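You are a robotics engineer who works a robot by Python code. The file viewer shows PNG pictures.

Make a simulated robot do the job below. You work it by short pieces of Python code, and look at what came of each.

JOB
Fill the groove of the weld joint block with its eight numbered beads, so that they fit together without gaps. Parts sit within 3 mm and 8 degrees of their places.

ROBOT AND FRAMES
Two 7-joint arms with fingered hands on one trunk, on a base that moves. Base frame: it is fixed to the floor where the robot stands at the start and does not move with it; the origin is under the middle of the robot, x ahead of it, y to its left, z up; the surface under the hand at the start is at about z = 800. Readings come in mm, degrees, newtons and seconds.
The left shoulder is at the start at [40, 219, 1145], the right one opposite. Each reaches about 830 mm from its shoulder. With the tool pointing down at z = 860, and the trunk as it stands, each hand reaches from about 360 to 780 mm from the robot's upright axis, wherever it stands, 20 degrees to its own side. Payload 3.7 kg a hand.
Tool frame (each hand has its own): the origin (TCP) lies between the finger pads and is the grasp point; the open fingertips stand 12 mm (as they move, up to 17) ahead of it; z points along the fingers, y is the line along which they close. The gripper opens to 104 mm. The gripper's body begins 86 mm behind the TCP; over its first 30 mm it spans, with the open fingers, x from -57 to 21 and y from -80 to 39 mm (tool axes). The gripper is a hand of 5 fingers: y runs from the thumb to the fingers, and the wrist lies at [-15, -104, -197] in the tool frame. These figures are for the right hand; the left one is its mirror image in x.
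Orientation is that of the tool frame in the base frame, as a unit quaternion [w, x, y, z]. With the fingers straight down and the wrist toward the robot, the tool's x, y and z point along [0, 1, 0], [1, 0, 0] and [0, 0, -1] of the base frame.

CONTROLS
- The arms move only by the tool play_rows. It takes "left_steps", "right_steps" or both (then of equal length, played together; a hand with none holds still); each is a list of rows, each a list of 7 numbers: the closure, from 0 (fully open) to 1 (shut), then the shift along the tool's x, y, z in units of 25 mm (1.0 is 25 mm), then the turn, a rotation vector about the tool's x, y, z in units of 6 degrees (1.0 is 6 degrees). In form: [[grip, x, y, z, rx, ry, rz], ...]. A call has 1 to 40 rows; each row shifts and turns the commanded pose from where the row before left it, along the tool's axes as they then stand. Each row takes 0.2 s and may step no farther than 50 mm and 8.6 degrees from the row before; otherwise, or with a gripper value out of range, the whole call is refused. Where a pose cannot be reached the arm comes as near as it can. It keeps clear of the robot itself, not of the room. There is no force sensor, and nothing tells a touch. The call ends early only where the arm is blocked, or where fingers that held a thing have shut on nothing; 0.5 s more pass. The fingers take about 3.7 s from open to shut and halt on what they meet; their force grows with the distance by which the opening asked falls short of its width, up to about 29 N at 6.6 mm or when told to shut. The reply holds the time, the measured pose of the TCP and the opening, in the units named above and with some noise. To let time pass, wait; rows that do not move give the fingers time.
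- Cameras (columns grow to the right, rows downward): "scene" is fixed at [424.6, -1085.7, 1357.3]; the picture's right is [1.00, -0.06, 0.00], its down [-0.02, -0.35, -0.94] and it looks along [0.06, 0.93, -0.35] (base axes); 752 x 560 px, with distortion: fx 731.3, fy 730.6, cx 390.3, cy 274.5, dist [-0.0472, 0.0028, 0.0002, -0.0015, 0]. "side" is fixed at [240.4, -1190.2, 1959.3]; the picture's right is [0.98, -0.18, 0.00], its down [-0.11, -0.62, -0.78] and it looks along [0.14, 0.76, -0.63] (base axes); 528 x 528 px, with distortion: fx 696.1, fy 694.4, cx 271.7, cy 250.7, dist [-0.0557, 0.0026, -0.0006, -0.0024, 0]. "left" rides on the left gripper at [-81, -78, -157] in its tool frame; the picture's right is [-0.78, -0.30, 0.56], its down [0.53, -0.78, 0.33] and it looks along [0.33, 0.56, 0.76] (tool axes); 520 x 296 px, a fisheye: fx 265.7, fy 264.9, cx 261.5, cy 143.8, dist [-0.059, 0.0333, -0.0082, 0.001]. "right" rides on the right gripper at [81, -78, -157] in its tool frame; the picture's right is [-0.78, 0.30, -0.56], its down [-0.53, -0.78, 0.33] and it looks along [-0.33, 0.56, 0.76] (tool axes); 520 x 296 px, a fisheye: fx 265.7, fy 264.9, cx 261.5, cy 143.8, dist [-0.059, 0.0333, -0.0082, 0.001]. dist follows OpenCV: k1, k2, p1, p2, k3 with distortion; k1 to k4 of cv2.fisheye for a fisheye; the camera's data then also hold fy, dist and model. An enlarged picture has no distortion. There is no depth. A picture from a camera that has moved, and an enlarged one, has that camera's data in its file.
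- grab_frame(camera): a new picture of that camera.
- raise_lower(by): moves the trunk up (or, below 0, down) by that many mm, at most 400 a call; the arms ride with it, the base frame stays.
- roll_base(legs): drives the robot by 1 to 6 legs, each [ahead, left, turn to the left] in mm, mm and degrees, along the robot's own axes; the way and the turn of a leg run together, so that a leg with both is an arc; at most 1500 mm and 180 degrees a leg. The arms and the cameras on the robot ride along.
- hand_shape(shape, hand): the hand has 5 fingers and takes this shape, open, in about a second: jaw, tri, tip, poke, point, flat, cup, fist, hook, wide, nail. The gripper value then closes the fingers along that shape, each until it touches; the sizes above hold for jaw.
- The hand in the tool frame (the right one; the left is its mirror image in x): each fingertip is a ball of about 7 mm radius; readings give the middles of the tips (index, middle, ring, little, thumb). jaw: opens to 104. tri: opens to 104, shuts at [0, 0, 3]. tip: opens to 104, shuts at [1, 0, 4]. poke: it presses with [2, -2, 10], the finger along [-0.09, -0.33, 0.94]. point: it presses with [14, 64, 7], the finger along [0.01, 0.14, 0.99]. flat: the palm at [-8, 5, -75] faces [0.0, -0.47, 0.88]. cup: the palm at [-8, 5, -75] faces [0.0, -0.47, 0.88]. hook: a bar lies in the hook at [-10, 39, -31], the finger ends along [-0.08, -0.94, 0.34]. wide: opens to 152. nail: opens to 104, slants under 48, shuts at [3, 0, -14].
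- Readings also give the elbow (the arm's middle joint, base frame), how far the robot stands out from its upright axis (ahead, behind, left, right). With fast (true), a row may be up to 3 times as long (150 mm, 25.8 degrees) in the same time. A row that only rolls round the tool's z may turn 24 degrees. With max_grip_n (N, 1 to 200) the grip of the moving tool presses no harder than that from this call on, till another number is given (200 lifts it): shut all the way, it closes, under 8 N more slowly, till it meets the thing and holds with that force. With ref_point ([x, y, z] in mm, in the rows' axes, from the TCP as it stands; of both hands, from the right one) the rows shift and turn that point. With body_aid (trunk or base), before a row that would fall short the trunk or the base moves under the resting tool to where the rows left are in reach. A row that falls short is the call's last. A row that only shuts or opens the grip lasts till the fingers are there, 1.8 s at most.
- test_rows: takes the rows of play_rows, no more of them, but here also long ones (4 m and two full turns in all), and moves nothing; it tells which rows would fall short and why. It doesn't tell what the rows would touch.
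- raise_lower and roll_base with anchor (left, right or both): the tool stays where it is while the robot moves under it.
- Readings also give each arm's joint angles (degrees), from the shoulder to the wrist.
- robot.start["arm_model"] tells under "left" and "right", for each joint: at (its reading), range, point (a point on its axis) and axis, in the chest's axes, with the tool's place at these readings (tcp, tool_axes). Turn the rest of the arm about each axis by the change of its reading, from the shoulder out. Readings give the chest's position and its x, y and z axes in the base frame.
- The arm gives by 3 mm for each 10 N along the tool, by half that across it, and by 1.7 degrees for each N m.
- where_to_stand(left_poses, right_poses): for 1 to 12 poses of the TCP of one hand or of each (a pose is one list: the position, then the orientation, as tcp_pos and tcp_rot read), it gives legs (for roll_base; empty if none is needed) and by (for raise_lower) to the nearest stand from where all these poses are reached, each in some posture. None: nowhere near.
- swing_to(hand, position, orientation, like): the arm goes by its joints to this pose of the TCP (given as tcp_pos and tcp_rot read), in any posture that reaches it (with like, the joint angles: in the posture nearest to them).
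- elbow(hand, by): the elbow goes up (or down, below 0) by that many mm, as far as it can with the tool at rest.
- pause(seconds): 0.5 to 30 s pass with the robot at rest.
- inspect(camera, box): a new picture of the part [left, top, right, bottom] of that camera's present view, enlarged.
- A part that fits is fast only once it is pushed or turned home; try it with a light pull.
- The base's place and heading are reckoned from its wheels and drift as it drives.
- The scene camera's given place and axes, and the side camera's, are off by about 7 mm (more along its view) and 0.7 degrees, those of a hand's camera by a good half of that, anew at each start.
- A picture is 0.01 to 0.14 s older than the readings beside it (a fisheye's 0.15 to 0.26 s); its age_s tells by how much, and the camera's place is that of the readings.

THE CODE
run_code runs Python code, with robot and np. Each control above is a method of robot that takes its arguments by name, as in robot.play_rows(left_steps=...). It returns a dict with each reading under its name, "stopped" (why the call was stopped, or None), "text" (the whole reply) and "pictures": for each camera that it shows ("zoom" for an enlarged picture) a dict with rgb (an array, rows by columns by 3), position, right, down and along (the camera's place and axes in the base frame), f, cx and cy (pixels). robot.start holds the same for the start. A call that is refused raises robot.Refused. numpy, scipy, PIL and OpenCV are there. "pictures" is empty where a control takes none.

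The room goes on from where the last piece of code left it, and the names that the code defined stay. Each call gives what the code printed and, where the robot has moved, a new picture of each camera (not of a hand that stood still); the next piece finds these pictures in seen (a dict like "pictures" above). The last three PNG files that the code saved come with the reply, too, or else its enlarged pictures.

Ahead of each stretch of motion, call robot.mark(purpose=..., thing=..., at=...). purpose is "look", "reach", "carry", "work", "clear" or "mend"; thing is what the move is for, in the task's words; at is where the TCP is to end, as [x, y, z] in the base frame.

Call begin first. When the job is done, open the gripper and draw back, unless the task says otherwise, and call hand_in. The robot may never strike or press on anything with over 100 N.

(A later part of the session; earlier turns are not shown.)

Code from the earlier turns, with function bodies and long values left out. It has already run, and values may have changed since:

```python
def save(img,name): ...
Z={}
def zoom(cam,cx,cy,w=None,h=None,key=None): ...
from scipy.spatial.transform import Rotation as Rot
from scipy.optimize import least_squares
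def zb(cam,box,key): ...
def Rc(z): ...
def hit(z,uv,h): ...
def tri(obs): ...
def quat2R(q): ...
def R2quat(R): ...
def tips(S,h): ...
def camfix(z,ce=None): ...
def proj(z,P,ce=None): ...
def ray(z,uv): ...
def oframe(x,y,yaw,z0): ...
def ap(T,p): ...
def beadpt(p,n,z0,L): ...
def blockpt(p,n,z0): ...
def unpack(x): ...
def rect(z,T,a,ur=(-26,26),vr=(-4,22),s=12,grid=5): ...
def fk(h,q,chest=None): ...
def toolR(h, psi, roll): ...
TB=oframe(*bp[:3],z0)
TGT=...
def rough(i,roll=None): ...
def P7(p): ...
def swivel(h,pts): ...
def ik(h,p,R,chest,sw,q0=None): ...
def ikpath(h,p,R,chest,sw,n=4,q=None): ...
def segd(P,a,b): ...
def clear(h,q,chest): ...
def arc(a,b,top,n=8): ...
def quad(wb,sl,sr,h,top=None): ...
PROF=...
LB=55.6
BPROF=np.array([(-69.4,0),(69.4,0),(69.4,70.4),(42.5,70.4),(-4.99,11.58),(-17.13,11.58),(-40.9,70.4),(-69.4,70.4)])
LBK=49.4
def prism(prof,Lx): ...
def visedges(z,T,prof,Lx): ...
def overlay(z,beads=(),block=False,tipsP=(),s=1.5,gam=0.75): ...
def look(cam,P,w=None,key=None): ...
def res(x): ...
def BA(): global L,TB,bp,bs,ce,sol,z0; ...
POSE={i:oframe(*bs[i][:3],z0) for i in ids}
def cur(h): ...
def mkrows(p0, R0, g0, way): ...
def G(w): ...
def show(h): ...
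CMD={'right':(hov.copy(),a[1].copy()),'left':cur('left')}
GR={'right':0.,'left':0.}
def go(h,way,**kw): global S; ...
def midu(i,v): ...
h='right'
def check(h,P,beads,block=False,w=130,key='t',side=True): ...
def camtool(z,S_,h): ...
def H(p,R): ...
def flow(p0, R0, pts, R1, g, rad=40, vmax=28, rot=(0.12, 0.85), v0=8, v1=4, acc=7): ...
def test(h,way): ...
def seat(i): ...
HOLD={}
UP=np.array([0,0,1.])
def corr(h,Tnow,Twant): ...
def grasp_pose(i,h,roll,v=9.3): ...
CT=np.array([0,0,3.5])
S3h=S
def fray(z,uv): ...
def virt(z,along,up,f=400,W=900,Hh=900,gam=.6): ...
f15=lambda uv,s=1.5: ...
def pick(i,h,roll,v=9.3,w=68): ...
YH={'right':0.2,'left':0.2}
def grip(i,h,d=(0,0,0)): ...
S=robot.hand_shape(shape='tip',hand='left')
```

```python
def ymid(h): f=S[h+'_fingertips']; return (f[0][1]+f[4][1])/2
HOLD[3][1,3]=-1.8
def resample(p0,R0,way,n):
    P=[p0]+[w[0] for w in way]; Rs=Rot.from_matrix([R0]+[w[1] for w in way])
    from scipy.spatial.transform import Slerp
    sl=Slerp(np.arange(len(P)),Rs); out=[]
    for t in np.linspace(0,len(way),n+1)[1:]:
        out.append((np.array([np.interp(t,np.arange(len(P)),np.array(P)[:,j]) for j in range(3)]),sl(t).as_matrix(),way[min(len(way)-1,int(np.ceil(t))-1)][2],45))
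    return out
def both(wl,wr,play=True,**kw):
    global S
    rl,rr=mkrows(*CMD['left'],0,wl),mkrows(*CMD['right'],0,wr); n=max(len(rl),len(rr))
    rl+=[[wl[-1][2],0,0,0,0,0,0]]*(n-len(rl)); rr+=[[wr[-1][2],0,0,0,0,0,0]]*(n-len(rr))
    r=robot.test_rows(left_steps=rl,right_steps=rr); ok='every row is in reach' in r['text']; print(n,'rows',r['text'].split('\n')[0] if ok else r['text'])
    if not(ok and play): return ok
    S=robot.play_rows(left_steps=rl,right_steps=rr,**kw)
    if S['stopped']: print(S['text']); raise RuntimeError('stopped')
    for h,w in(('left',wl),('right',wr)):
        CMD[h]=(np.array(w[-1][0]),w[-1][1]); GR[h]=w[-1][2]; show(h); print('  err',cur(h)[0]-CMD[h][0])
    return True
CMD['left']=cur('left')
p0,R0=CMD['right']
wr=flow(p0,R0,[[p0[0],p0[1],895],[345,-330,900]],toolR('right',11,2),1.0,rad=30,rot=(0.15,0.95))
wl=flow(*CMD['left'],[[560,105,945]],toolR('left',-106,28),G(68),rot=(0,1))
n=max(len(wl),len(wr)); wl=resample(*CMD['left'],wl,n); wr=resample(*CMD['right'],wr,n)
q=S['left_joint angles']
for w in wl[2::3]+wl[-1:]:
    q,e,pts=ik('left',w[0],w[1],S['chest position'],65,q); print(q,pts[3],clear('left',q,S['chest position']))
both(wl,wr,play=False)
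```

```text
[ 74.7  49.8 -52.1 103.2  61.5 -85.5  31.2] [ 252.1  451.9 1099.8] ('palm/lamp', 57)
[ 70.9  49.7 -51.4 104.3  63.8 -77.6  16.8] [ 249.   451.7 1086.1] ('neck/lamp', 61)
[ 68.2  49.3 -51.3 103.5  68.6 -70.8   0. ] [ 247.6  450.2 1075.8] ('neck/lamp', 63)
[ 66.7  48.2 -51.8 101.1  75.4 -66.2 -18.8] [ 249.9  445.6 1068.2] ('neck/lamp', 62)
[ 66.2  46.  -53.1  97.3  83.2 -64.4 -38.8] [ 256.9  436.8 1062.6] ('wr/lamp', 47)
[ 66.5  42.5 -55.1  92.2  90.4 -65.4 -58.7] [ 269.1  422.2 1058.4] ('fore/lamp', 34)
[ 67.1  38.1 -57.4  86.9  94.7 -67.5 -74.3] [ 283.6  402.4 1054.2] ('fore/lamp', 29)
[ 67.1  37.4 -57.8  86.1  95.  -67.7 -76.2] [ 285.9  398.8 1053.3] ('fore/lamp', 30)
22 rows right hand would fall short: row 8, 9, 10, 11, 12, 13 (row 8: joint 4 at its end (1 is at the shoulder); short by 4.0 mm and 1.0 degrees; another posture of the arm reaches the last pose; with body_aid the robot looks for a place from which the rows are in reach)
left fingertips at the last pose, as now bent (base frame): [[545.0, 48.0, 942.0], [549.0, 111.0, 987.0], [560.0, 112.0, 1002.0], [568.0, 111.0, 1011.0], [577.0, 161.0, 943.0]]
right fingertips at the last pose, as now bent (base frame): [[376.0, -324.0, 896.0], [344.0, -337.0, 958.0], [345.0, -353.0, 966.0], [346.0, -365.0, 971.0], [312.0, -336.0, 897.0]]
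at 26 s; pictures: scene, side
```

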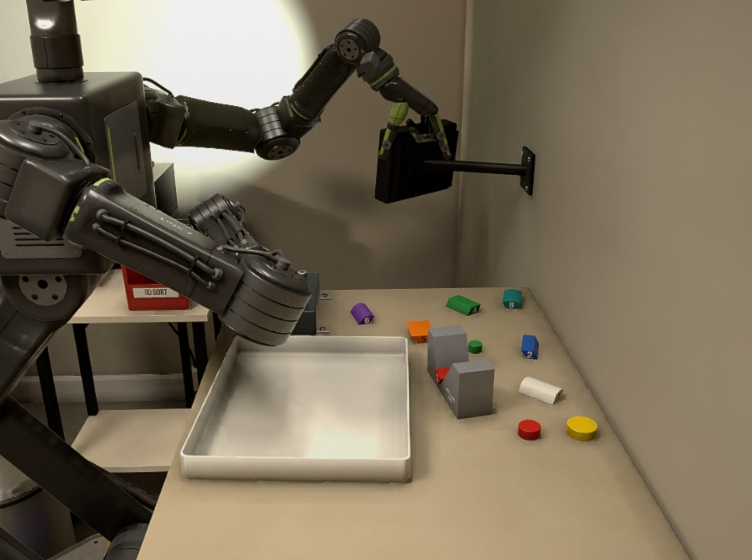

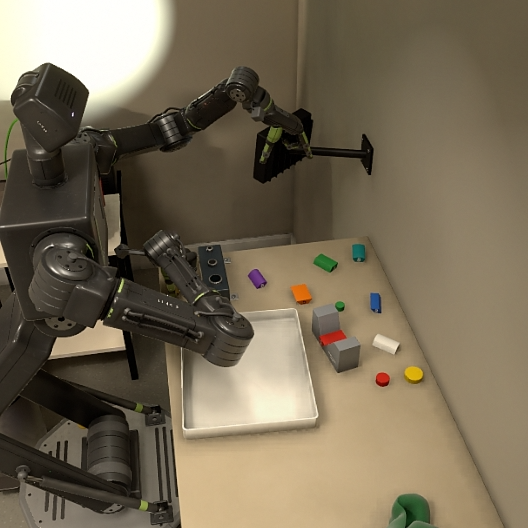

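```python
p0,R0=CMD['right']
wr=flow(p0,R0,[[p0[0],p0[1],900],[385,-110,900],[385,-360,895]],toolR('right',11,2),1.0,rad=[30,110],rot=(0.15,0.95))
wl=flow(*CMD['left'],[[555,100,965]],toolR('left',-106,28),G(68),rot=(0,1))
n=max(len(wl),len(wr)); wl=resample(*CMD['left'],wl,n); wr=resample(*CMD['right'],wr,n)
robot.mark(purpose='carry',thing='bead 3',at=[385,-360,895])
if both(wl,wr):
    for t in np.linspace(0,1,6): print(clear('left',S['left_joint angles'],np.array(S['chest position'])+t*np.array([125,-165,0])))
    print(tri([('dTab',(440,470)),('rF',(440,340))]), hit(Z['dTab'],(410,490),810))
```

```text
24 rows every row is in reach
t 32.4 stopped None | left [553.5, 99.3, 965.9] [0.03, 0.96, -0.136, 0.242] w 69.4 tips [0.0, 40.9, 4.0] [-0.2, -41.6, 4.1] q [60.4, 31.6, -41.9, 88.8, 85.0, -79.3, -72.8] elbow [288.4, 376.6, 1020.9] chest [1.5, -1.7, 1143.0]
  err [-1.5 -0.7  0.9]
t 32.4 stopped None | right [384.5, -359.9, 894.6] [0.014, 0.637, 0.771, -0.013] w 49.7 tips [-0.2, 30.4, 3.6] [1.4, -34.3, 3.2] q [62.0, 94.8, -74.7, 129.2, 61.6, -47.1, 34.3] elbow [31.2, -534.9, 1153.5] chest [1.5, -1.7, 1143.0]
  err [-0.5  0.1 -0.4]
('fore/lamp', 45)
('fore/lamp', 54)
('fore/lamp', 66)
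('elb/lamp', 70)
('elb/lamp', 67)
('elb/lamp', 69)
(array([ 585.9, -573.2,  858.3]), [13.2, 13.2]) [ 576.3 -558.5  810. ]
at 32 s; pictures: scene, right, left, side
```

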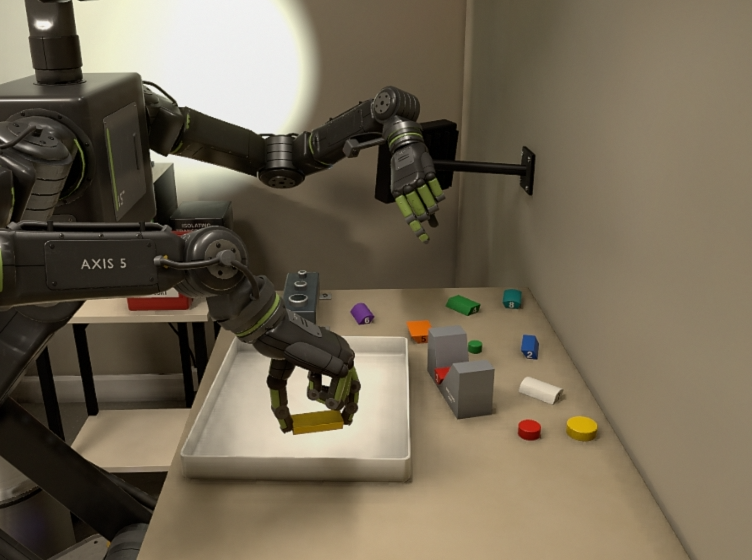

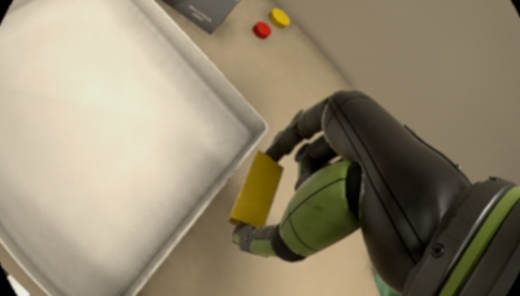

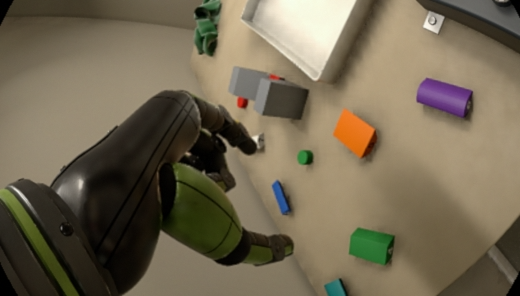

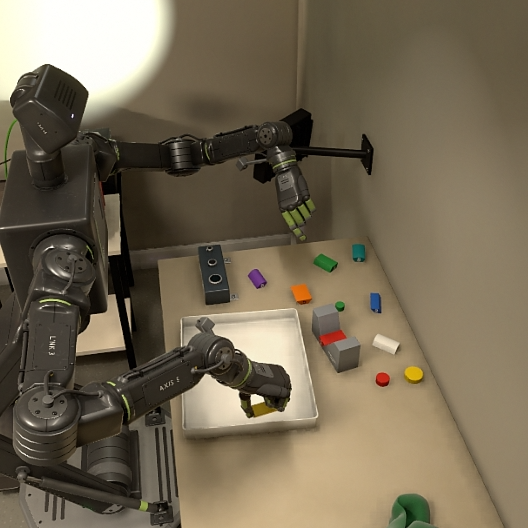

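```python
from scipy.ndimage import map_coordinates, gaussian_filter
COL={1:(150,22,14),2:(18,55,125),3:(165,130,8),4:(28,100,25),5:(205,95,8),6:(100,45,125),7:(185,175,155),8:(12,95,90)}
def edgepts(z,i,T,rng_mm,prof=None,Lx=None,step=1.5):
    prof=PROF[i] if prof is None else prof; Lx=Lx or LB
    if '_f' not in z: z['_f']=gaussian_filter(z['rgb'].astype(float),(1,1,0))
    im=z['_f']; o=camfix(z)[0]; out=[]
    c=T[:3,3]; d=(c-o)/np.linalg.norm(c-o); e1=np.cross(d,[0,0,1]); e1/=np.linalg.norm(e1)
    sc=np.linalg.norm(np.diff(proj(z,[c,c+e1]),axis=0)); rng=max(3,rng_mm*sc); ts=np.arange(-rng-4,rng+4.01,.5)
    for a,b,sil in visedges(z,T,prof,Lx):
        l=np.linalg.norm(b-a); n=max(1,int(l/step)); m=min(.3,1.2/l)
        pa,pb=proj(z,ap(T,[a,b]))
        if np.linalg.norm(pb-pa)<3: continue
        t=(pb-pa)/np.linalg.norm(pb-pa); nr=np.array([-t[1],t[0]])
        cen=proj(z,ap(T,[prof[:,0].mean(),0,prof[:,1].mean()*.8]))[0]
        if nr@(pa-cen)<0: nr=-nr
        for s in (np.linspace(m,1-m,n) if n>1 else [.5]):
            P=a+(b-a)*s; p=proj(z,ap(T,P))[0]; xy=p+ts[:,None]*nr
            if xy.min()<1 or xy[:,0].max()>im.shape[1]-2 or xy[:,1].max()>im.shape[0]-2: continue
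            v=np.stack([map_coordinates(im[...,k],[xy[:,1],xy[:,0]],order=1) for k in range(3)],1)
            g=np.r_[0,0,np.linalg.norm(v[4:]-v[:-4],axis=1),0,0]
            gn=g/(12+0.25*np.linalg.norm(v,axis=1))
            if i in COL:
                cc=np.array(COL[i],float); cc/=np.linalg.norm(cc); an=np.degrees(np.arccos(np.clip(v@cc/(np.linalg.norm(v,axis=1)+1e-6),-1,1)))
                isb=(an<(4 if i==7 else 13))&(v.max(1)>(70 if i==7 else 14))
                ok=np.roll(isb,7)&((np.roll(isb,-7)) if not sil else (~np.roll(isb,-7) if i!=7 else True))
            else: ok=np.ones(len(ts),bool)
            pk=(g>=np.roll(g,1))&(g>=np.roll(g,-1))&ok&(np.abs(ts)<=rng)&(gn>0.09)
            if not pk.any(): continue
            k=np.argmax(np.where(pk,gn*np.exp(-.5*(ts/rng)**2),0)); dk=0.5*(g[k-1]-g[k+1])/(g[k-1]-2*g[k]+g[k+1]-1e-9)
            out.append((P,p+nr*(ts[k]+.5*dk),nr,sc))
    return out
def fitpose(i,T0,zs,rngs=(3,1.5,0.8),sig=(4,4,4,5,8,5),prof=None,Lx=None,wts=None,quiet=False):
    x=np.zeros(6); c=np.array([0,0,7.])
    def Tx(x): R=Rot.from_rotvec(np.radians(x[3:])).as_matrix(); return T0@H(x[:3]+c-R@c,R)
    for rg in rngs:
        E=[(z,edgepts(z,i,Tx(x),rg,prof,Lx),w) for z,w in zip(zs,wts or [1]*len(zs))]
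        D=[(z,np.array([e[0] for e in es]),np.array([e[1] for e in es]),np.array([e[2] for e in es]),es[0][3],w) for z,es,w in E if es]
        def f(x): return np.concatenate([w*((proj(z,ap(Tx(x),P))-q)*nr).sum(1)/sc/(0.3*rg) for z,P,q,nr,sc,w in D]+[2*x/sig])
        s=least_squares(f,x,loss='cauchy'); x=s.x
    if not quiet: print(' fit',i,'d(u,a,v,rot)',x,'n',[len(e[1]) for e in E],'med',round(float(np.median(np.abs(s.fun))*0.3*rg),2),'sd',2*np.sqrt(np.diag(np.linalg.pinv(s.jac.T@s.jac))))
    return Tx(x)
def crop(im,z,P,s,w=600,hh=520):
    c=(proj(z,P)[0]+.5)*s; x=int(np.clip(c[0]-w/2,0,im.shape[1]-w)); y=int(np.clip(c[1]-hh/2,0,im.shape[0]-hh)); return im[y:y+hh,x:x+w]
def sheet(zs,P,beads,block=False,tp=(),name='a.png',w=600,hh=560):
    save(np.hstack([crop(overlay(z,beads,block,tp,s=s,gam=.65),z,P,s,w,hh) for z in zs for s in [{'scene':1.5,'side':2}.get(z['cam'],1.25)]]),name)
h='right'; T=H(*cur(h))@HOLD[3]; P=T[:3,3]+UP*8
zs=[look('scene',P),look('side',P),look('right',P,w=120)]
Tf=fitpose(3,T,zs[:2]); Th=fitpose(3,T,zs[2:]); Ta=fitpose(3,T,zs)
sheet(zs,P,[(3,Tf)],tp=tips(S,h)[[0,4]])
HOLD[3]=np.linalg.inv(H(*cur(h)))@Tf
tl=tips(S,'left')[[0,4]]; zs=[look('scene',tl.mean(0),key='sL1'),look('side',tl.mean(0),key='dL1')]; SL1=S
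sheet(zs,tl.mean(0),[],tp=tl,name='b.png')
P=seat(1)[:3,3]+UP*25; zs=[look('scene',P),look('side',P)]
fitpose(0,TB,zs,rngs=(1.5,.8),prof=BPROF,Lx=LBK); POSE[1]=fitpose(1,seat(1),zs,rngs=(1.5,.8)); sheet(zs,P,[1],True,name='c.png')
```

```text
fit 3 d(u,a,v,rot) [-1.1 -0.1  1.  -0.9 -0.3 -0.1] n [148, 96] med 0.16 sd [0.2 0.1 0.2 0.5 0.5 0.5]
 fit 3 d(u,a,v,rot) [ 1.9  2.2 -5.   3.2  0.8  0.9] n [141] med 0.07 sd [0.4 0.4 0.7 0.8 0.5 0.4]
 fit 3 d(u,a,v,rot) [-0.9 -0.3  1.1 -0.2  0.8 -0.6] n [141, 90, 128] med 0.12 sd [0.1 0.1 0.1 0.2 0.4 0.2]
 fit 0 d(u,a,v,rot) [-0.  -0.2  0.1  0.1 -0.   0.1] n [528, 598] med 0.14 sd [0.2 0.1 0.1 0.1 0.  0. ]
 fit 1 d(u,a,v,rot) [ 0.  -0.9  0.7 -0.   0.8 -0.1] n [66, 98] med 0.04 sd [0.4 0.2 0.3 0.3 0.7 0.3]
at 32 s; pictures: a.png, b.png, c.png
```

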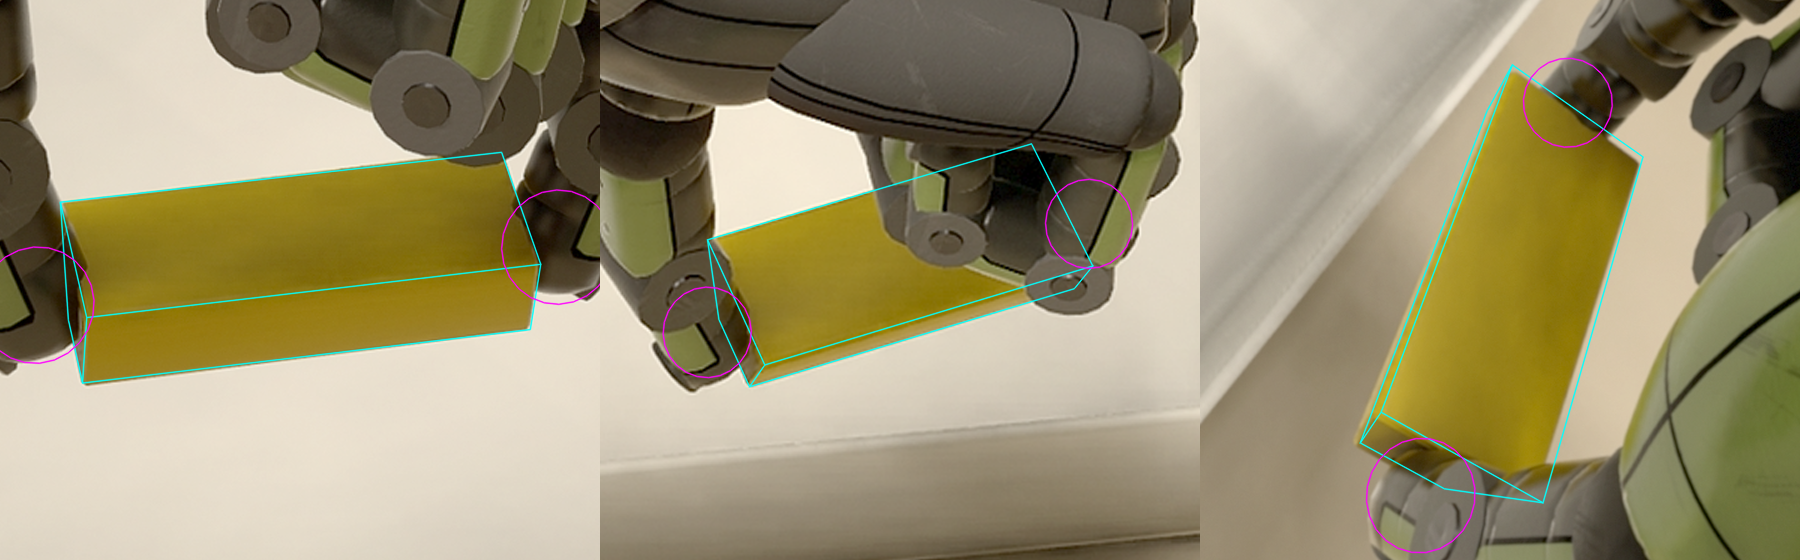

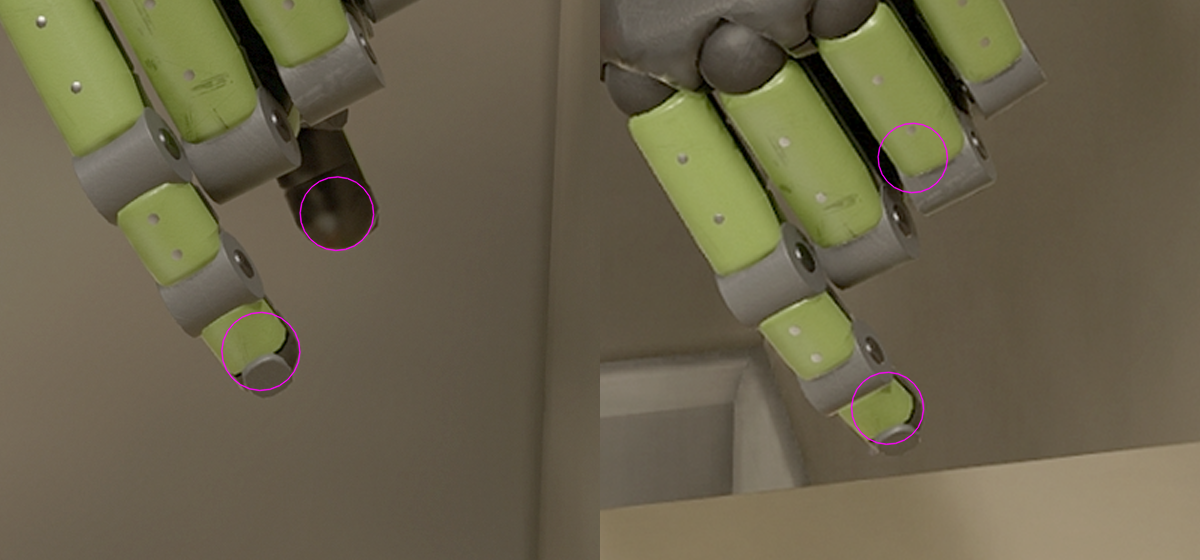

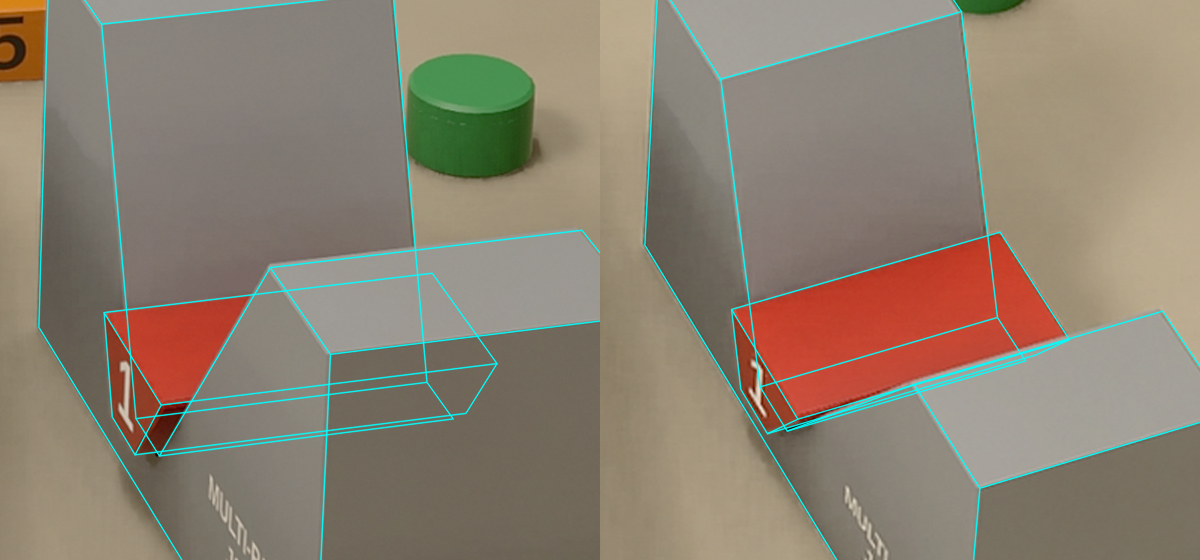

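```python
robot.mark(purpose='reach',thing='bead 2',at=[706,-31,815])
Sb=S
S=robot.roll_base(legs=[[125,-165,0]]); print(S['text'])
h='right'; T=H(*cur(h))@HOLD[3]; P=T[:3,3]+UP*8
zs=[look('scene',P),look('side',P)]
Tf=fitpose(3,T,zs,rngs=(6,3,1.5,.8),sig=(10,10,5,3,3,3)); print(Tf[:3,3]-T[:3,3])
sheet(zs,P,[(3,Tf)],tp=tips(S,h)[[0,4]])
tl=tips(S,'left')[[0,4]]; zs=[look('scene',tl.mean(0),key='sL2'),look('side',tl.mean(0),key='dL2')]; SL2=S
sheet(zs,tl.mean(0),[],tp=tl,name='b.png')
```

```text
clock: 34.6
left_tcp_pos: [681.4, -68.7, 966.2]
left_tcp_rot: [0.029, 0.96, -0.135, 0.242]
left_width: 69.4
left_shape: tip
left_fingertips: [[0.0, 40.9, 4.0], [9.1, -3.5, -47.3], [25.4, -7.5, -54.7], [35.4, -8.0, -63.0], [-0.2, -41.6, 4.1]]
left_joint angles: [60.5, 31.7, -41.9, 88.9, 85.0, -79.4, -72.8]
left_elbow: [414.5, 207.0, 1020.4]
right_tcp_pos: [513.0, -528.8, 893.8]
right_tcp_rot: [0.014, 0.636, 0.771, -0.011]
right_width: 49.7
right_shape: tip
right_fingertips: [[-0.2, 30.4, 3.6], [-8.9, -2.5, -57.2], [-24.7, -3.6, -65.1], [-36.7, -5.0, -70.4], [1.4, -34.3, 3.2]]
right_joint angles: [62.0, 94.7, -74.7, 129.2, 61.6, -47.1, 34.3]
right_elbow: [164.4, -705.1, 1150.6]
trunk travel left (down, up): [-381.0, 90.0]
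robot x, y, heading: [127.1, -169.0, 0.3]
stands out: [580.0, 356.0, 452.0, 605.0]
chest position: [129.9, -171.7, 1143.0]
chest axes: [[1.0, 0.0018, -0.0016], [-0.0018, 1.0, 0.0013], [0.0016, -0.0013, 1.0]]
 fit 3 d(u,a,v,rot) [-2.8 -1.7  0.9  0.4  0.1 -0. ] n [140, 60] med 0.07 sd [0.2 0.2 0.2 0.5 0.5 0.5]
[-2.1  2.4  0.9]
at 35 s; pictures: scene, right, left, side, a.png, b.png
```

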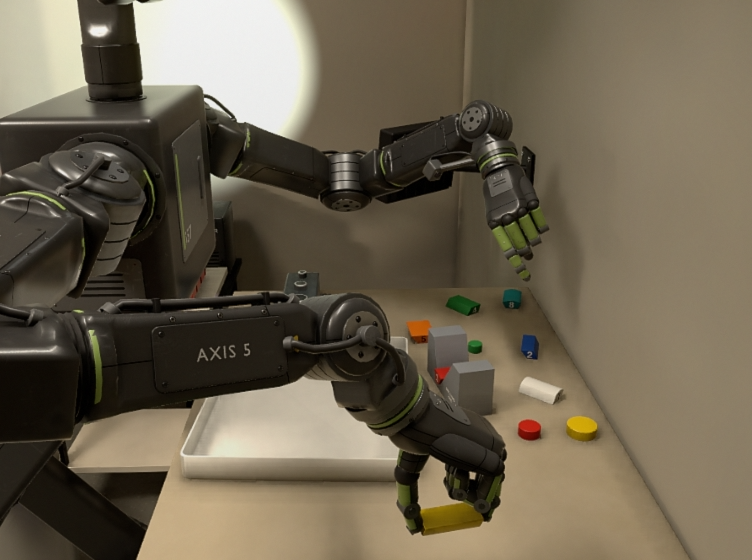

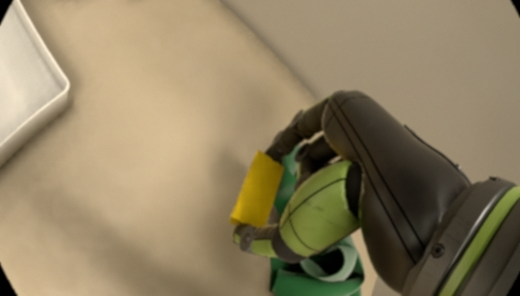

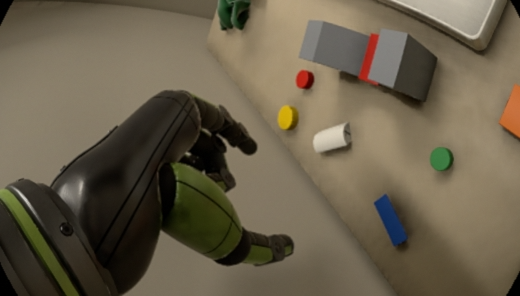

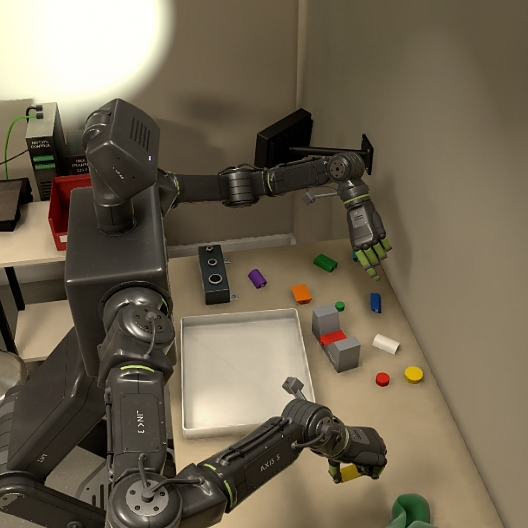

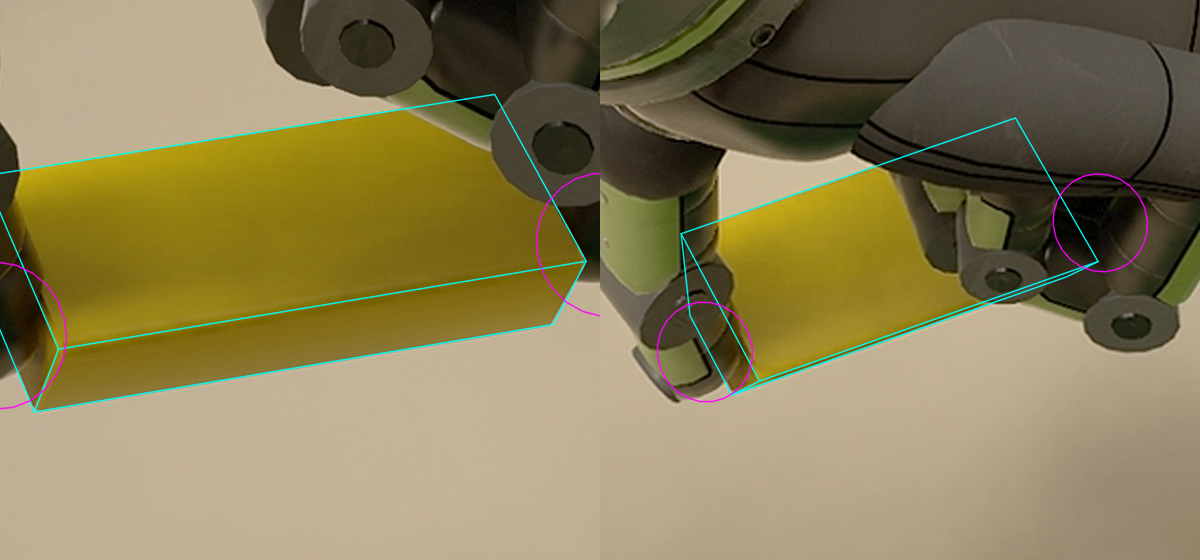

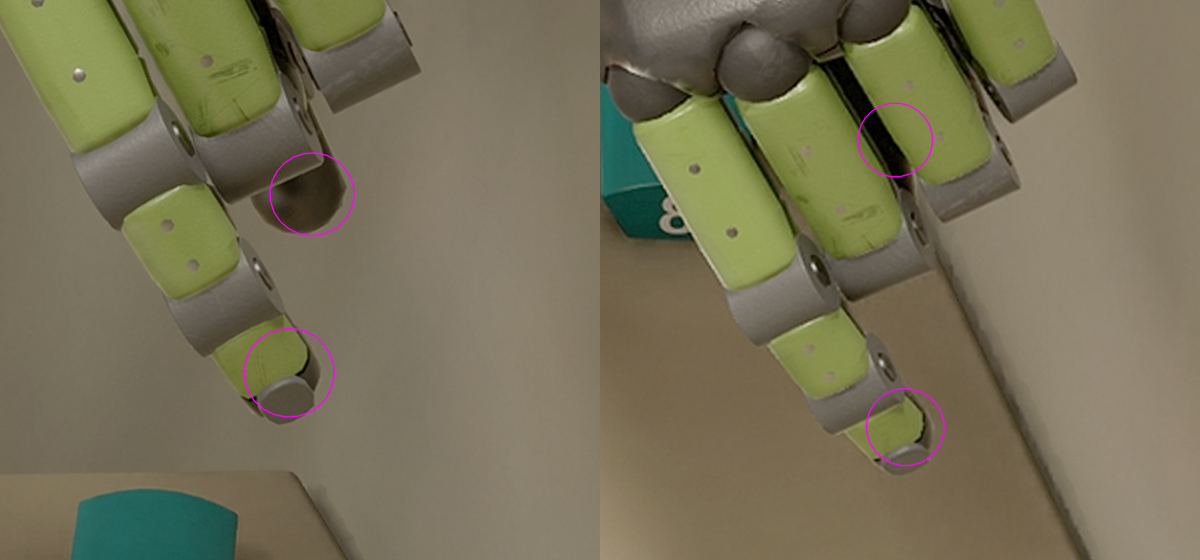

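```python
ODO=np.array([-2.0,1.3,0.])
def cur(h): return np.array(S[h+'_tcp_pos'])+ODO,quat2R(S[h+'_tcp_rot'])
def tips(S,h): return np.array(S[h+'_tcp_pos'])+ODO+np.array(S[h+'_fingertips'])@quat2R(S[h+'_tcp_rot']).T
def look(cam,P,w=None,key=None):
    g=robot.grab_frame(camera=cam)['pictures'][cam]; g['cam']=cam; d=ODO*(cam in('left','right')); g['position']=np.array(g['position'])+d
    uv=proj(g,np.array(P,float))[0]; z=zoom(cam,uv[0],uv[1],w=w,key=key); z['position']=np.array(z['position'])+d; return z
for h in('left','right'): CMD[h]=cur(h)
h='left'; C,pg,Rg=grasp_pose(2,h,26)
way=flow(*CMD[h],[pg+UP*60+[-4,0,0],pg+UP*16],Rg,G(68),rad=40,rot=(0,.8))
q,e,pts=ik(h,pg,Rg,S['chest position'],55,S['left_joint angles']); print(q,clear(h,q,S['chest position']))
# whole way on to the seat, as a test only
Ts=seat(2)@np.linalg.inv(POSE[2])@H(pg,Rg)
w2=flow(pg,Rg,[[pg[0]-8,pg[1],905],[*(Ts[:3,3])[:2],905],Ts[:3,3]],Ts[:3,:3],1.0,rad=[45,25],rot=(0.1,0.8))
if test(h,way+[(pg,Rg,G(68),20)]+w2):
    robot.mark(purpose='reach',thing='bead 2',at=[float(v) for v in pg])
    go(h,way+[way[-1]])
    P=C+UP*8; zs=[look('scene',P),look('side',P),look(h,P,w=150,key='h2_h')]
    sheet(zs,P,[2],tp=tips(S,h)[[0,4]]); fitpose(2,POSE[2],zs[2:],sig=(5,5,.01,.01,.01,2))
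```

```text
[ 50.7  31.2 -46.3  71.5  87.6 -69.1 -94.5] ('palm/wall', 42)
31 rows: every row is in reach
t 36.6 stopped None | left [707.3, -31.7, 829.7] [0.031, 0.965, -0.137, 0.223] w 69.4 tips [0.0, 40.9, 4.0] [-0.2, -41.6, 4.1] q [50.5, 29.7, -42.6, 72.6, 84.7, -72.1, -92.7] elbow [393.0, 195.0, 974.9] chest [129.7, -171.3, 1143.0]
  err [ 0.5  0.4 -1.2] [ 0.1 -0.  -0.1] tips [695.6 -70.2 826.1] [718.4   9.1 826. ]
 fit 2 d(u,a,v,rot) [-1.5  0.4  0.  -0.  -0.  -0.2] n [48] med 0.05 sd [0.2 0.2 0.  0.  0.  0.6]
at 37 s; pictures: scene, left, side, a.png
```

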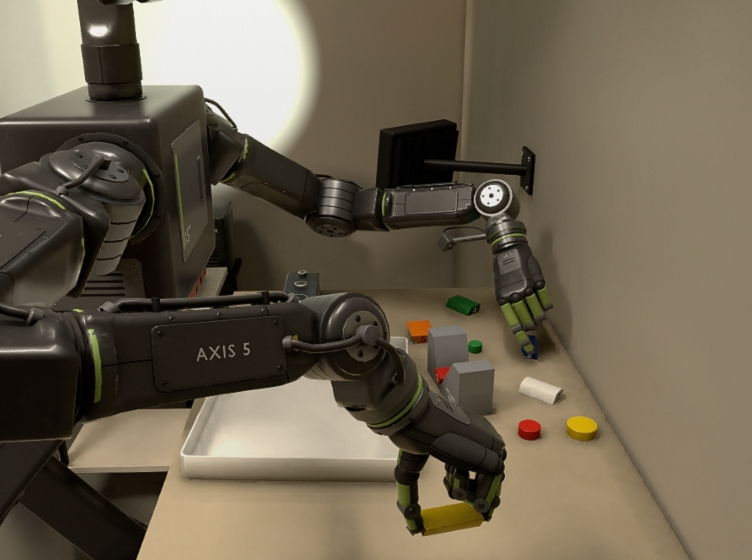

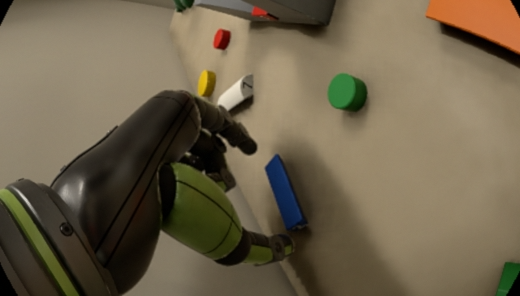

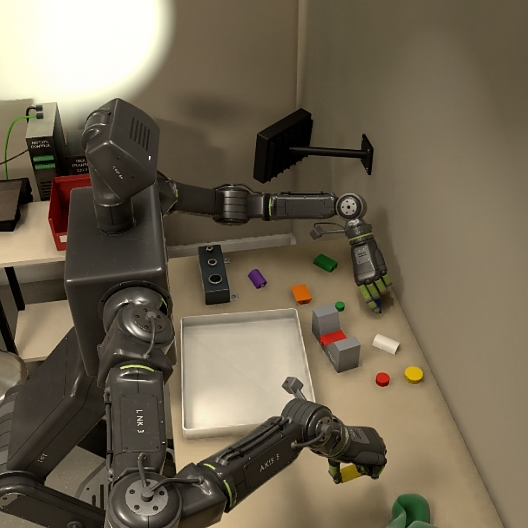

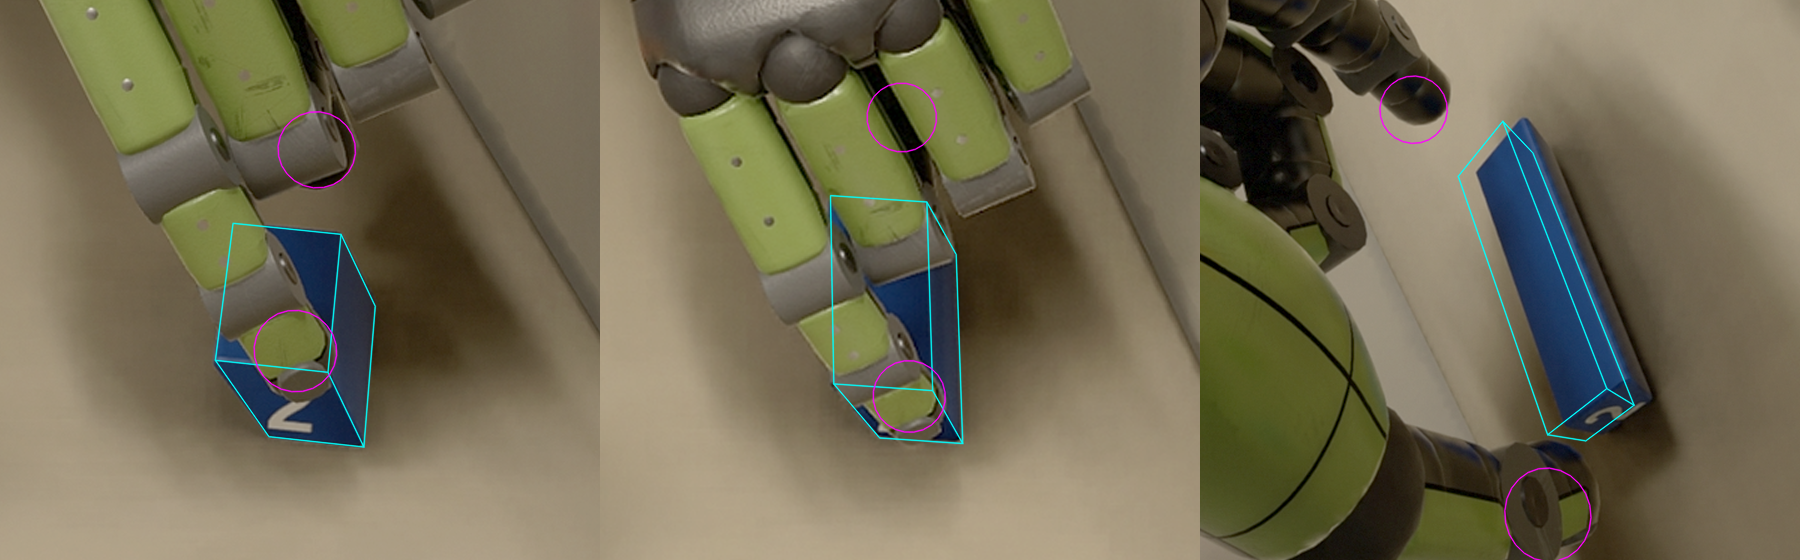

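```python
def down(i,h,roll,v=9.2):
    C,pg,Rg=grasp_pose(i,h,roll,v); e=(cur(h)[0]-CMD[h][0])*[.6,.6,.2]; pt=pg-e
    go(h,[(pt+UP*3,Rg,GR[h],7),(pt,Rg,GR[h],3.1)])
    e=cur(h)[0]+cur(h)[1]@CT-C; print('contact err (u,a,v)',POSE[i][:3,:3].T@e); return e
def grip(i,h,d=(0,0,0)):
    p,R=CMD[h]; p=p+np.array(d)
    go(h,([(p,R,GR[h],5)] if np.linalg.norm(d)>0 else [])+[(p,R,1.0,3)],max_grip_n=10)
    Hd=np.linalg.inv(H(*cur(h)))@POSE[i]; print('bead in tool',Hd[:3,3],'contact in bead',ap(np.linalg.inv(Hd),CT)); Hd[1,3]=ymid(h); HOLD[i]=Hd
    POSE[i]=H(*cur(h))@HOLD[i]
def view(i,h,beads=None,block=False,fit=True,name='a.png',**kw):
    P=POSE[i][:3,3]+UP*8; zs=[look('scene',P),look('side',P),look(h,P,w=150)]
    if fit: POSE[i]=fitpose(i,POSE[i],zs[:2],**kw)
    sheet(zs,P,beads or [i],block,tp=tips(S,h)[[0,4]],name=name); return zs
e=down(2,h,26)
if np.linalg.norm(e)<3.5:
    grip(2,h,-e if (e[2]>0.9 or np.linalg.norm(e[:2])>1.8) else (0,0,0)); zs=view(2,h,rngs=(2,1),sig=(1,1.5,.5,1,4,2)); Zg2=zs
```

```text
t 37.6 stopped None | left [706.7, -33.3, 814.6] [0.031, 0.965, -0.137, 0.223] w 69.4 tips [0.0, 40.9, 4.0] [-0.2, -41.6, 4.1] q [49.3, 29.3, -42.7, 71.6, 84.4, -70.9, -94.3] elbow [390.2, 193.2, 969.3] chest [129.7, -171.4, 1143.0]
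  err [ 0.1 -0.9 -0.5] [ 0.1 -0.  -0.1] tips [695.  -71.8 811. ] [717.8   7.5 810.9]
contact err (u,a,v) [ 0.1 -1.2 -0.2]
t 39.1 stopped None | left [706.7, -33.2, 814.6] [0.031, 0.965, -0.137, 0.223] w 50.3 tips [0.2, 30.8, 3.9] [0.4, -34.0, 3.0] q [49.3, 29.3, -42.7, 71.6, 84.4, -70.9, -94.3] elbow [390.2, 193.2, 969.3] chest [129.7, -171.4, 1143.0]
  err [ 0.1 -0.8 -0.5] [ 0.1 -0.  -0.1] tips [698.  -62.  811.1] [715.8   0.3 812.1]
bead in tool [ 0.6 -1.1 13.8] contact in bead [-5.1 -1.1  9. ]
 fit 2 d(u,a,v,rot) [-1.  -0.6 -1.3 -0.2 -7.  -0.2] n [20, 10] med 0.12 sd [0.2 1.5 1.  0.8 1.6 0.6]
at 39 s; pictures: scene, left, side, a.png
```

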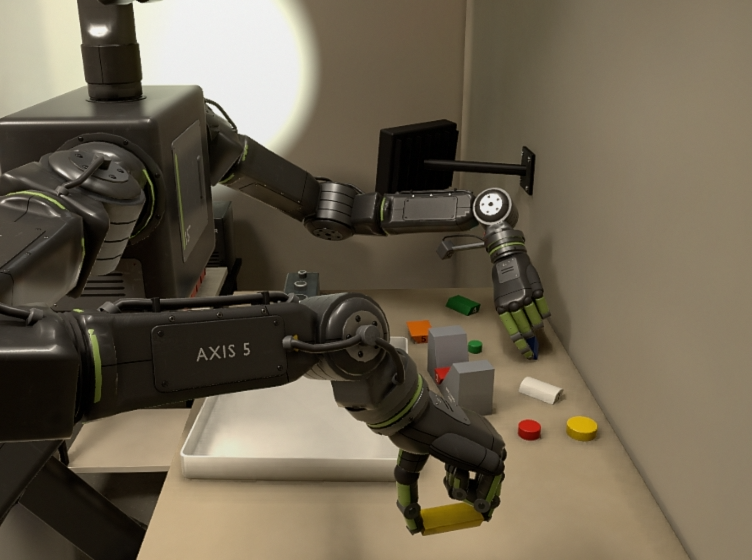

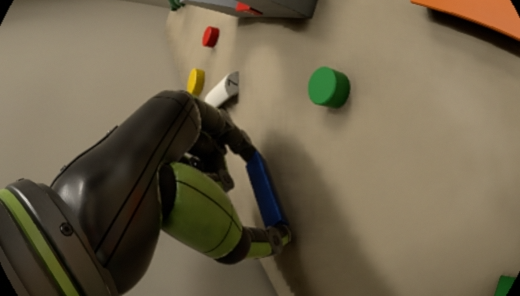

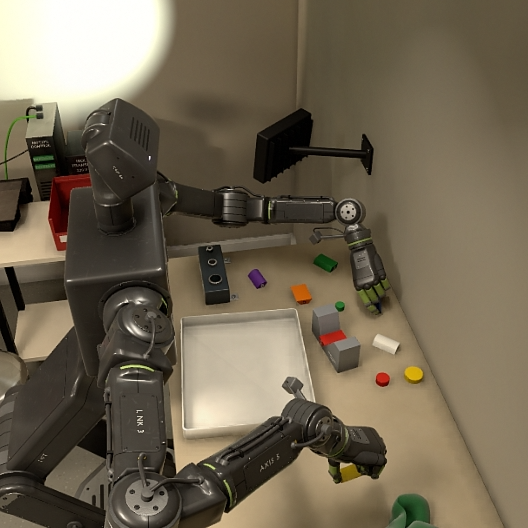

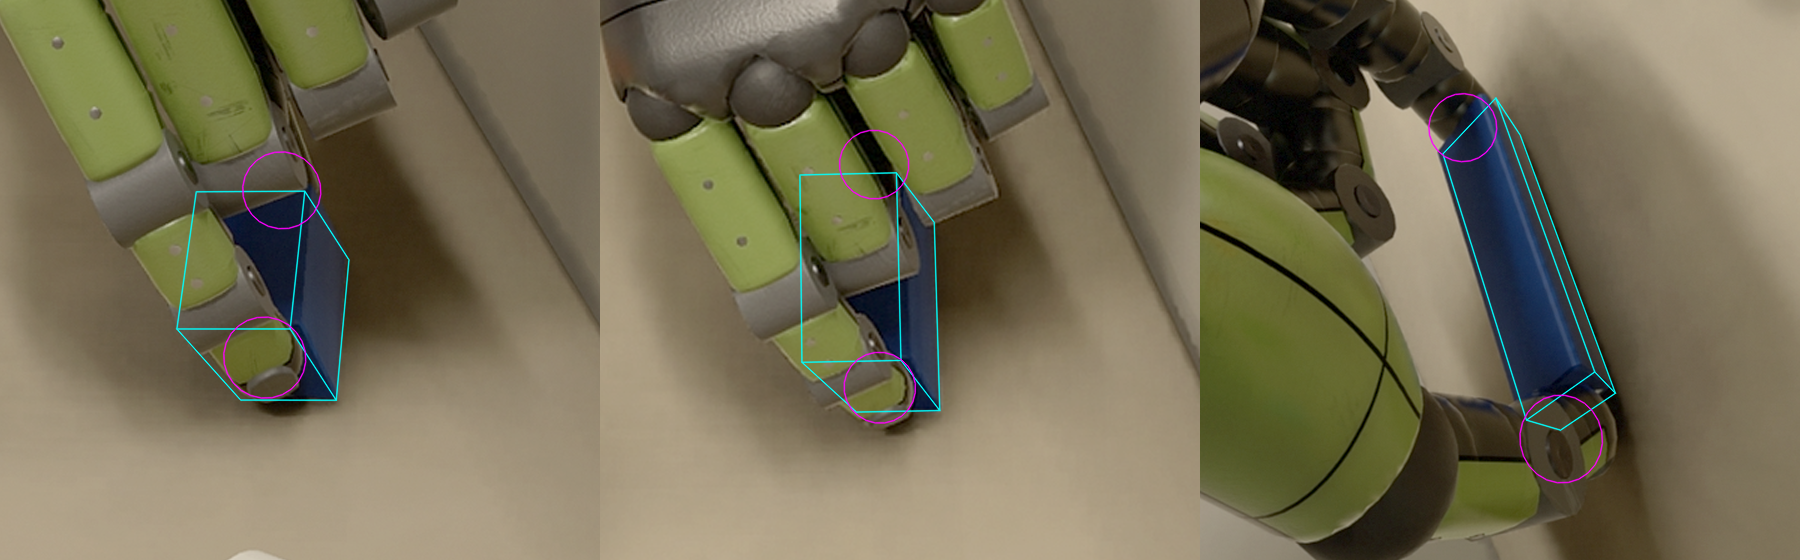

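```python
TB=TB@H([0,-0.2,0],np.eye(3)); U=TB[:3,0]; A=TB[:3,1]
TGT.update({2:(-0.2,28.0,1),3:(-16.2,28.0,0),4:(-14.9,41.9,1),5:(9.2,41.9,1),6:(20.5,55.8,0),7:(-0.7,55.8,0),8:(-23.2,55.8,1)})
def carry(i,h,off,mid=None,zc=908,rot=(0.1,0.8),rad=(45,25),play=True):
    Ts=seat(i)@np.linalg.inv(HOLD[i]); pt,Rt=Ts[:3,3],Ts[:3,:3]; p0,R0=CMD[h]; pe=pt+U*off[0]+UP*off[1]
    way=flow(p0,R0,(mid or [[p0[0],p0[1],zc]])+[[pe[0],pe[1],zc],pe],Rt,1.0,rad=list(rad),rot=rot)
    ok=test(h,way+[(pt,Rt,1.0,20)])
    if ok and play:
        robot.mark(purpose='carry',thing=f'bead {i}',at=[float(v) for v in pt-ODO])
        go(h,way+[way[-1]]); POSE[i]=H(*cur(h))@HOLD[i]
    return ok
def rel(i):
    D=np.linalg.inv(TB)@POSE[i]@H([0,0,0],Rot.from_euler('z',180*TGT[i][2],degrees=True).as_matrix())
    print('bead',i,'off seat (u,a,v)',D[:3,3]-[TGT[i][0],0,TGT[i][1]],'rot',np.degrees(Rot.from_matrix(D[:3,:3]).as_rotvec()))
p0=CMD[h][0]
if carry(2,h,(-3,22),mid=[[p0[0]-10,p0[1],908]]):
    zs=view(2,h,[1,2],True); rel(2)
```

```text
23 rows: every row is in reach
t 44.1 stopped None | left [577.2, -155.5, 863.9] [-0.173, 0.622, 0.75, 0.144] w 49.4 tips [0.2, 30.8, 3.9] [0.4, -34.0, 3.0] q [87.0, 1.6, -104.5, 94.3, 54.4, -107.2, 94.5] elbow [485.4, 38.8, 1122.1] chest [129.6, -172.0, 1143.3]
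  err [ 0.1 -0.2 -0.7] [ 0.  -0.1 -0.3] tips [ 605.1 -146.6  860.5] [ 541.5 -158.8  861.4]
 fit 2 d(u,a,v,rot) [ 0.9  0.1  0.7 -0.2  0.2 -0.1] n [75, 51] med 0.09 sd [0.4 0.3 0.3 0.8 0.7 1.1]
bead 2 off seat (u,a,v) [-3.7  0.1 22. ] rot [ 0.3 -0.2 -0.4]
at 44 s; pictures: scene, left, side, a.png
```

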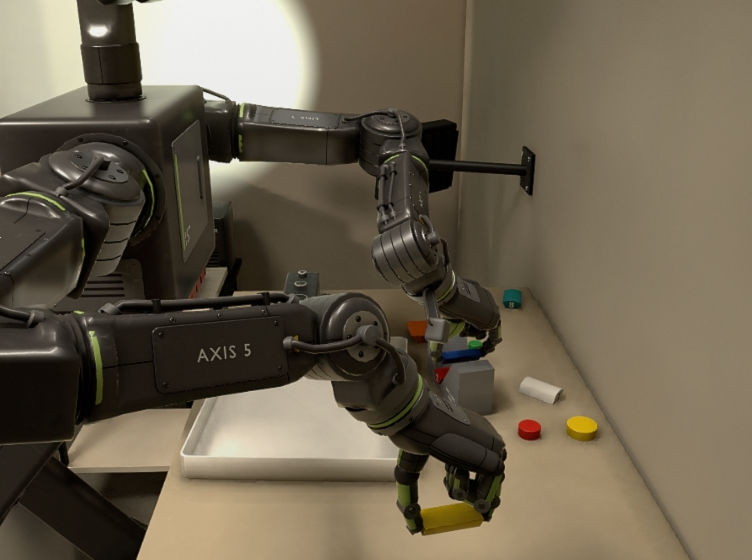

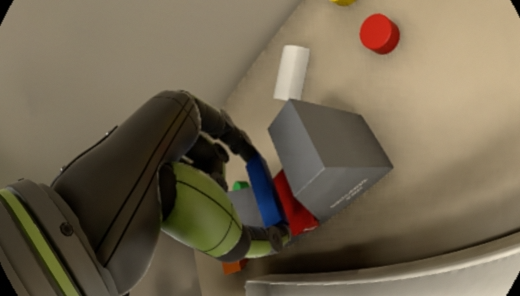

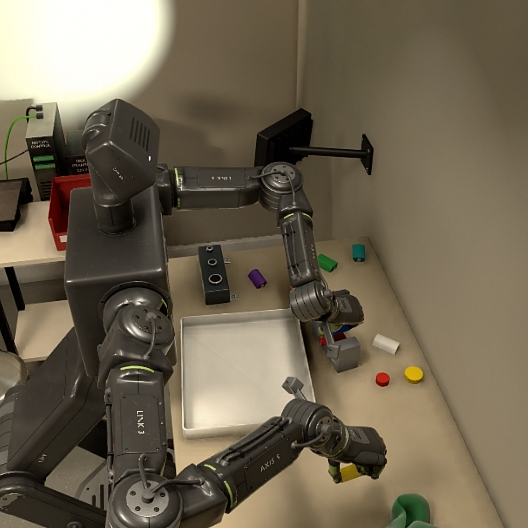

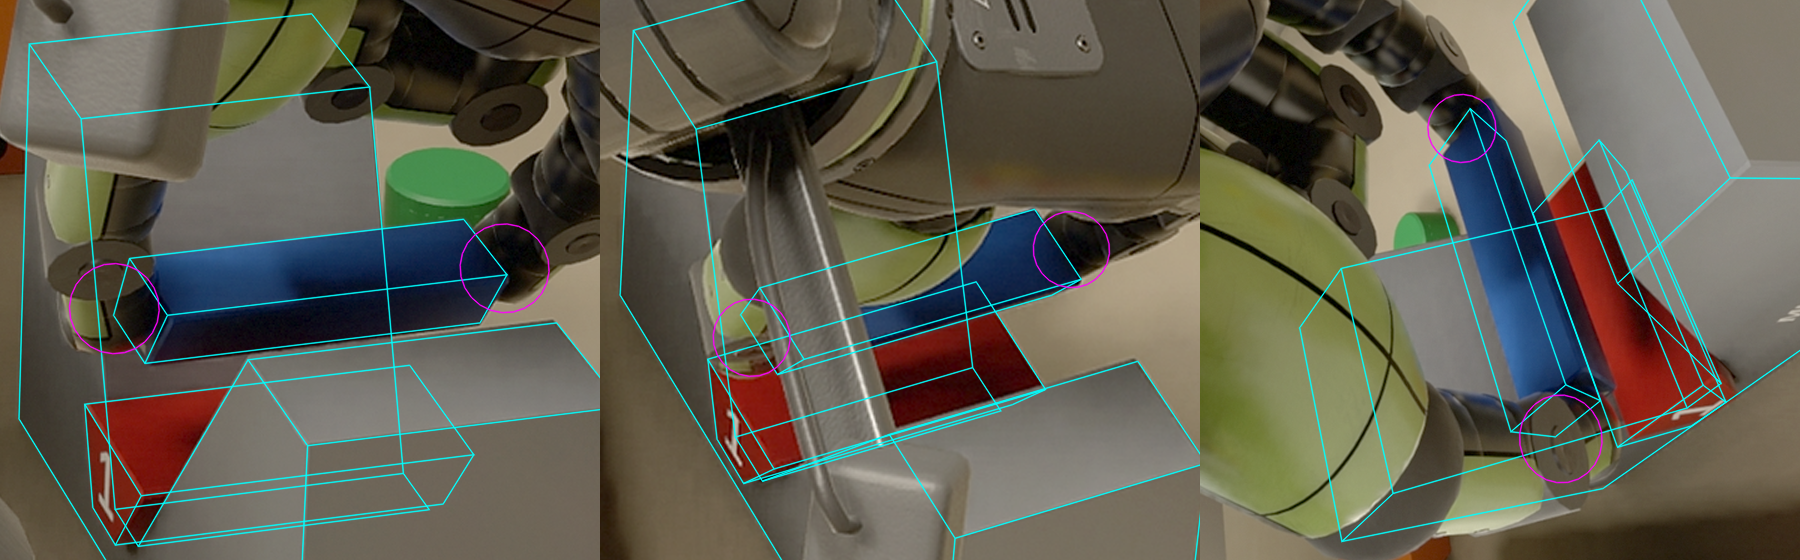

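```python
def lower(i,h,du=0.,dv=0.,lean=-1.0,da=0.):
    HOLD[i]=np.linalg.inv(H(*cur(h)))@POSE[i]
    Rt,pt=corr(h,POSE[i],seat(i)); pt=pt+U*du+A*da+UP*(dv+0.7*(cur(h)[0]-CMD[h][0])[2])
    go(h,[(pt+UP*4+U*lean,Rt,1.0,7),(pt,Rt,1.0,2.2)])
    POSE[i]=H(*cur(h))@HOLD[i]; rel(i)
lower(2,h)
zs=view(2,h,[1,2],True,rngs=(1.5,.8),sig=(1,1,1,1,3,1)); rel(2)
```

```text
t 45.5 stopped None | left [578.3, -158.6, 842.3] [-0.175, 0.619, 0.753, 0.143] w 49.4 tips [0.2, 30.8, 3.9] [0.4, -34.0, 3.0] q [84.5, 0.4, -105.8, 91.7, 52.5, -105.9, 95.1] elbow [480.1, 31.6, 1107.7] chest [129.3, -172.1, 1143.4]
  err [0.4 0.4 0.2] [-0.  -0.3 -0.1] tips [ 606.1 -149.5  838.8] [ 542.6 -162.2  839.8]
bead 2 off seat (u,a,v) [-0.5  0.4  0.4] rot [ 0.2 -0.1  0.2]
 fit 2 d(u,a,v,rot) [ 0.8  0.6  0.3 -0.2 -0.5  0.3] n [10, 21] med 0.09 sd [0.9 0.6 0.8 1.  1.2 1. ]
bead 2 off seat (u,a,v) [-1.4 -0.1  0.7] rot [0.4 0.4 0.4]
at 45 s; pictures: scene, left, side, a.png
```

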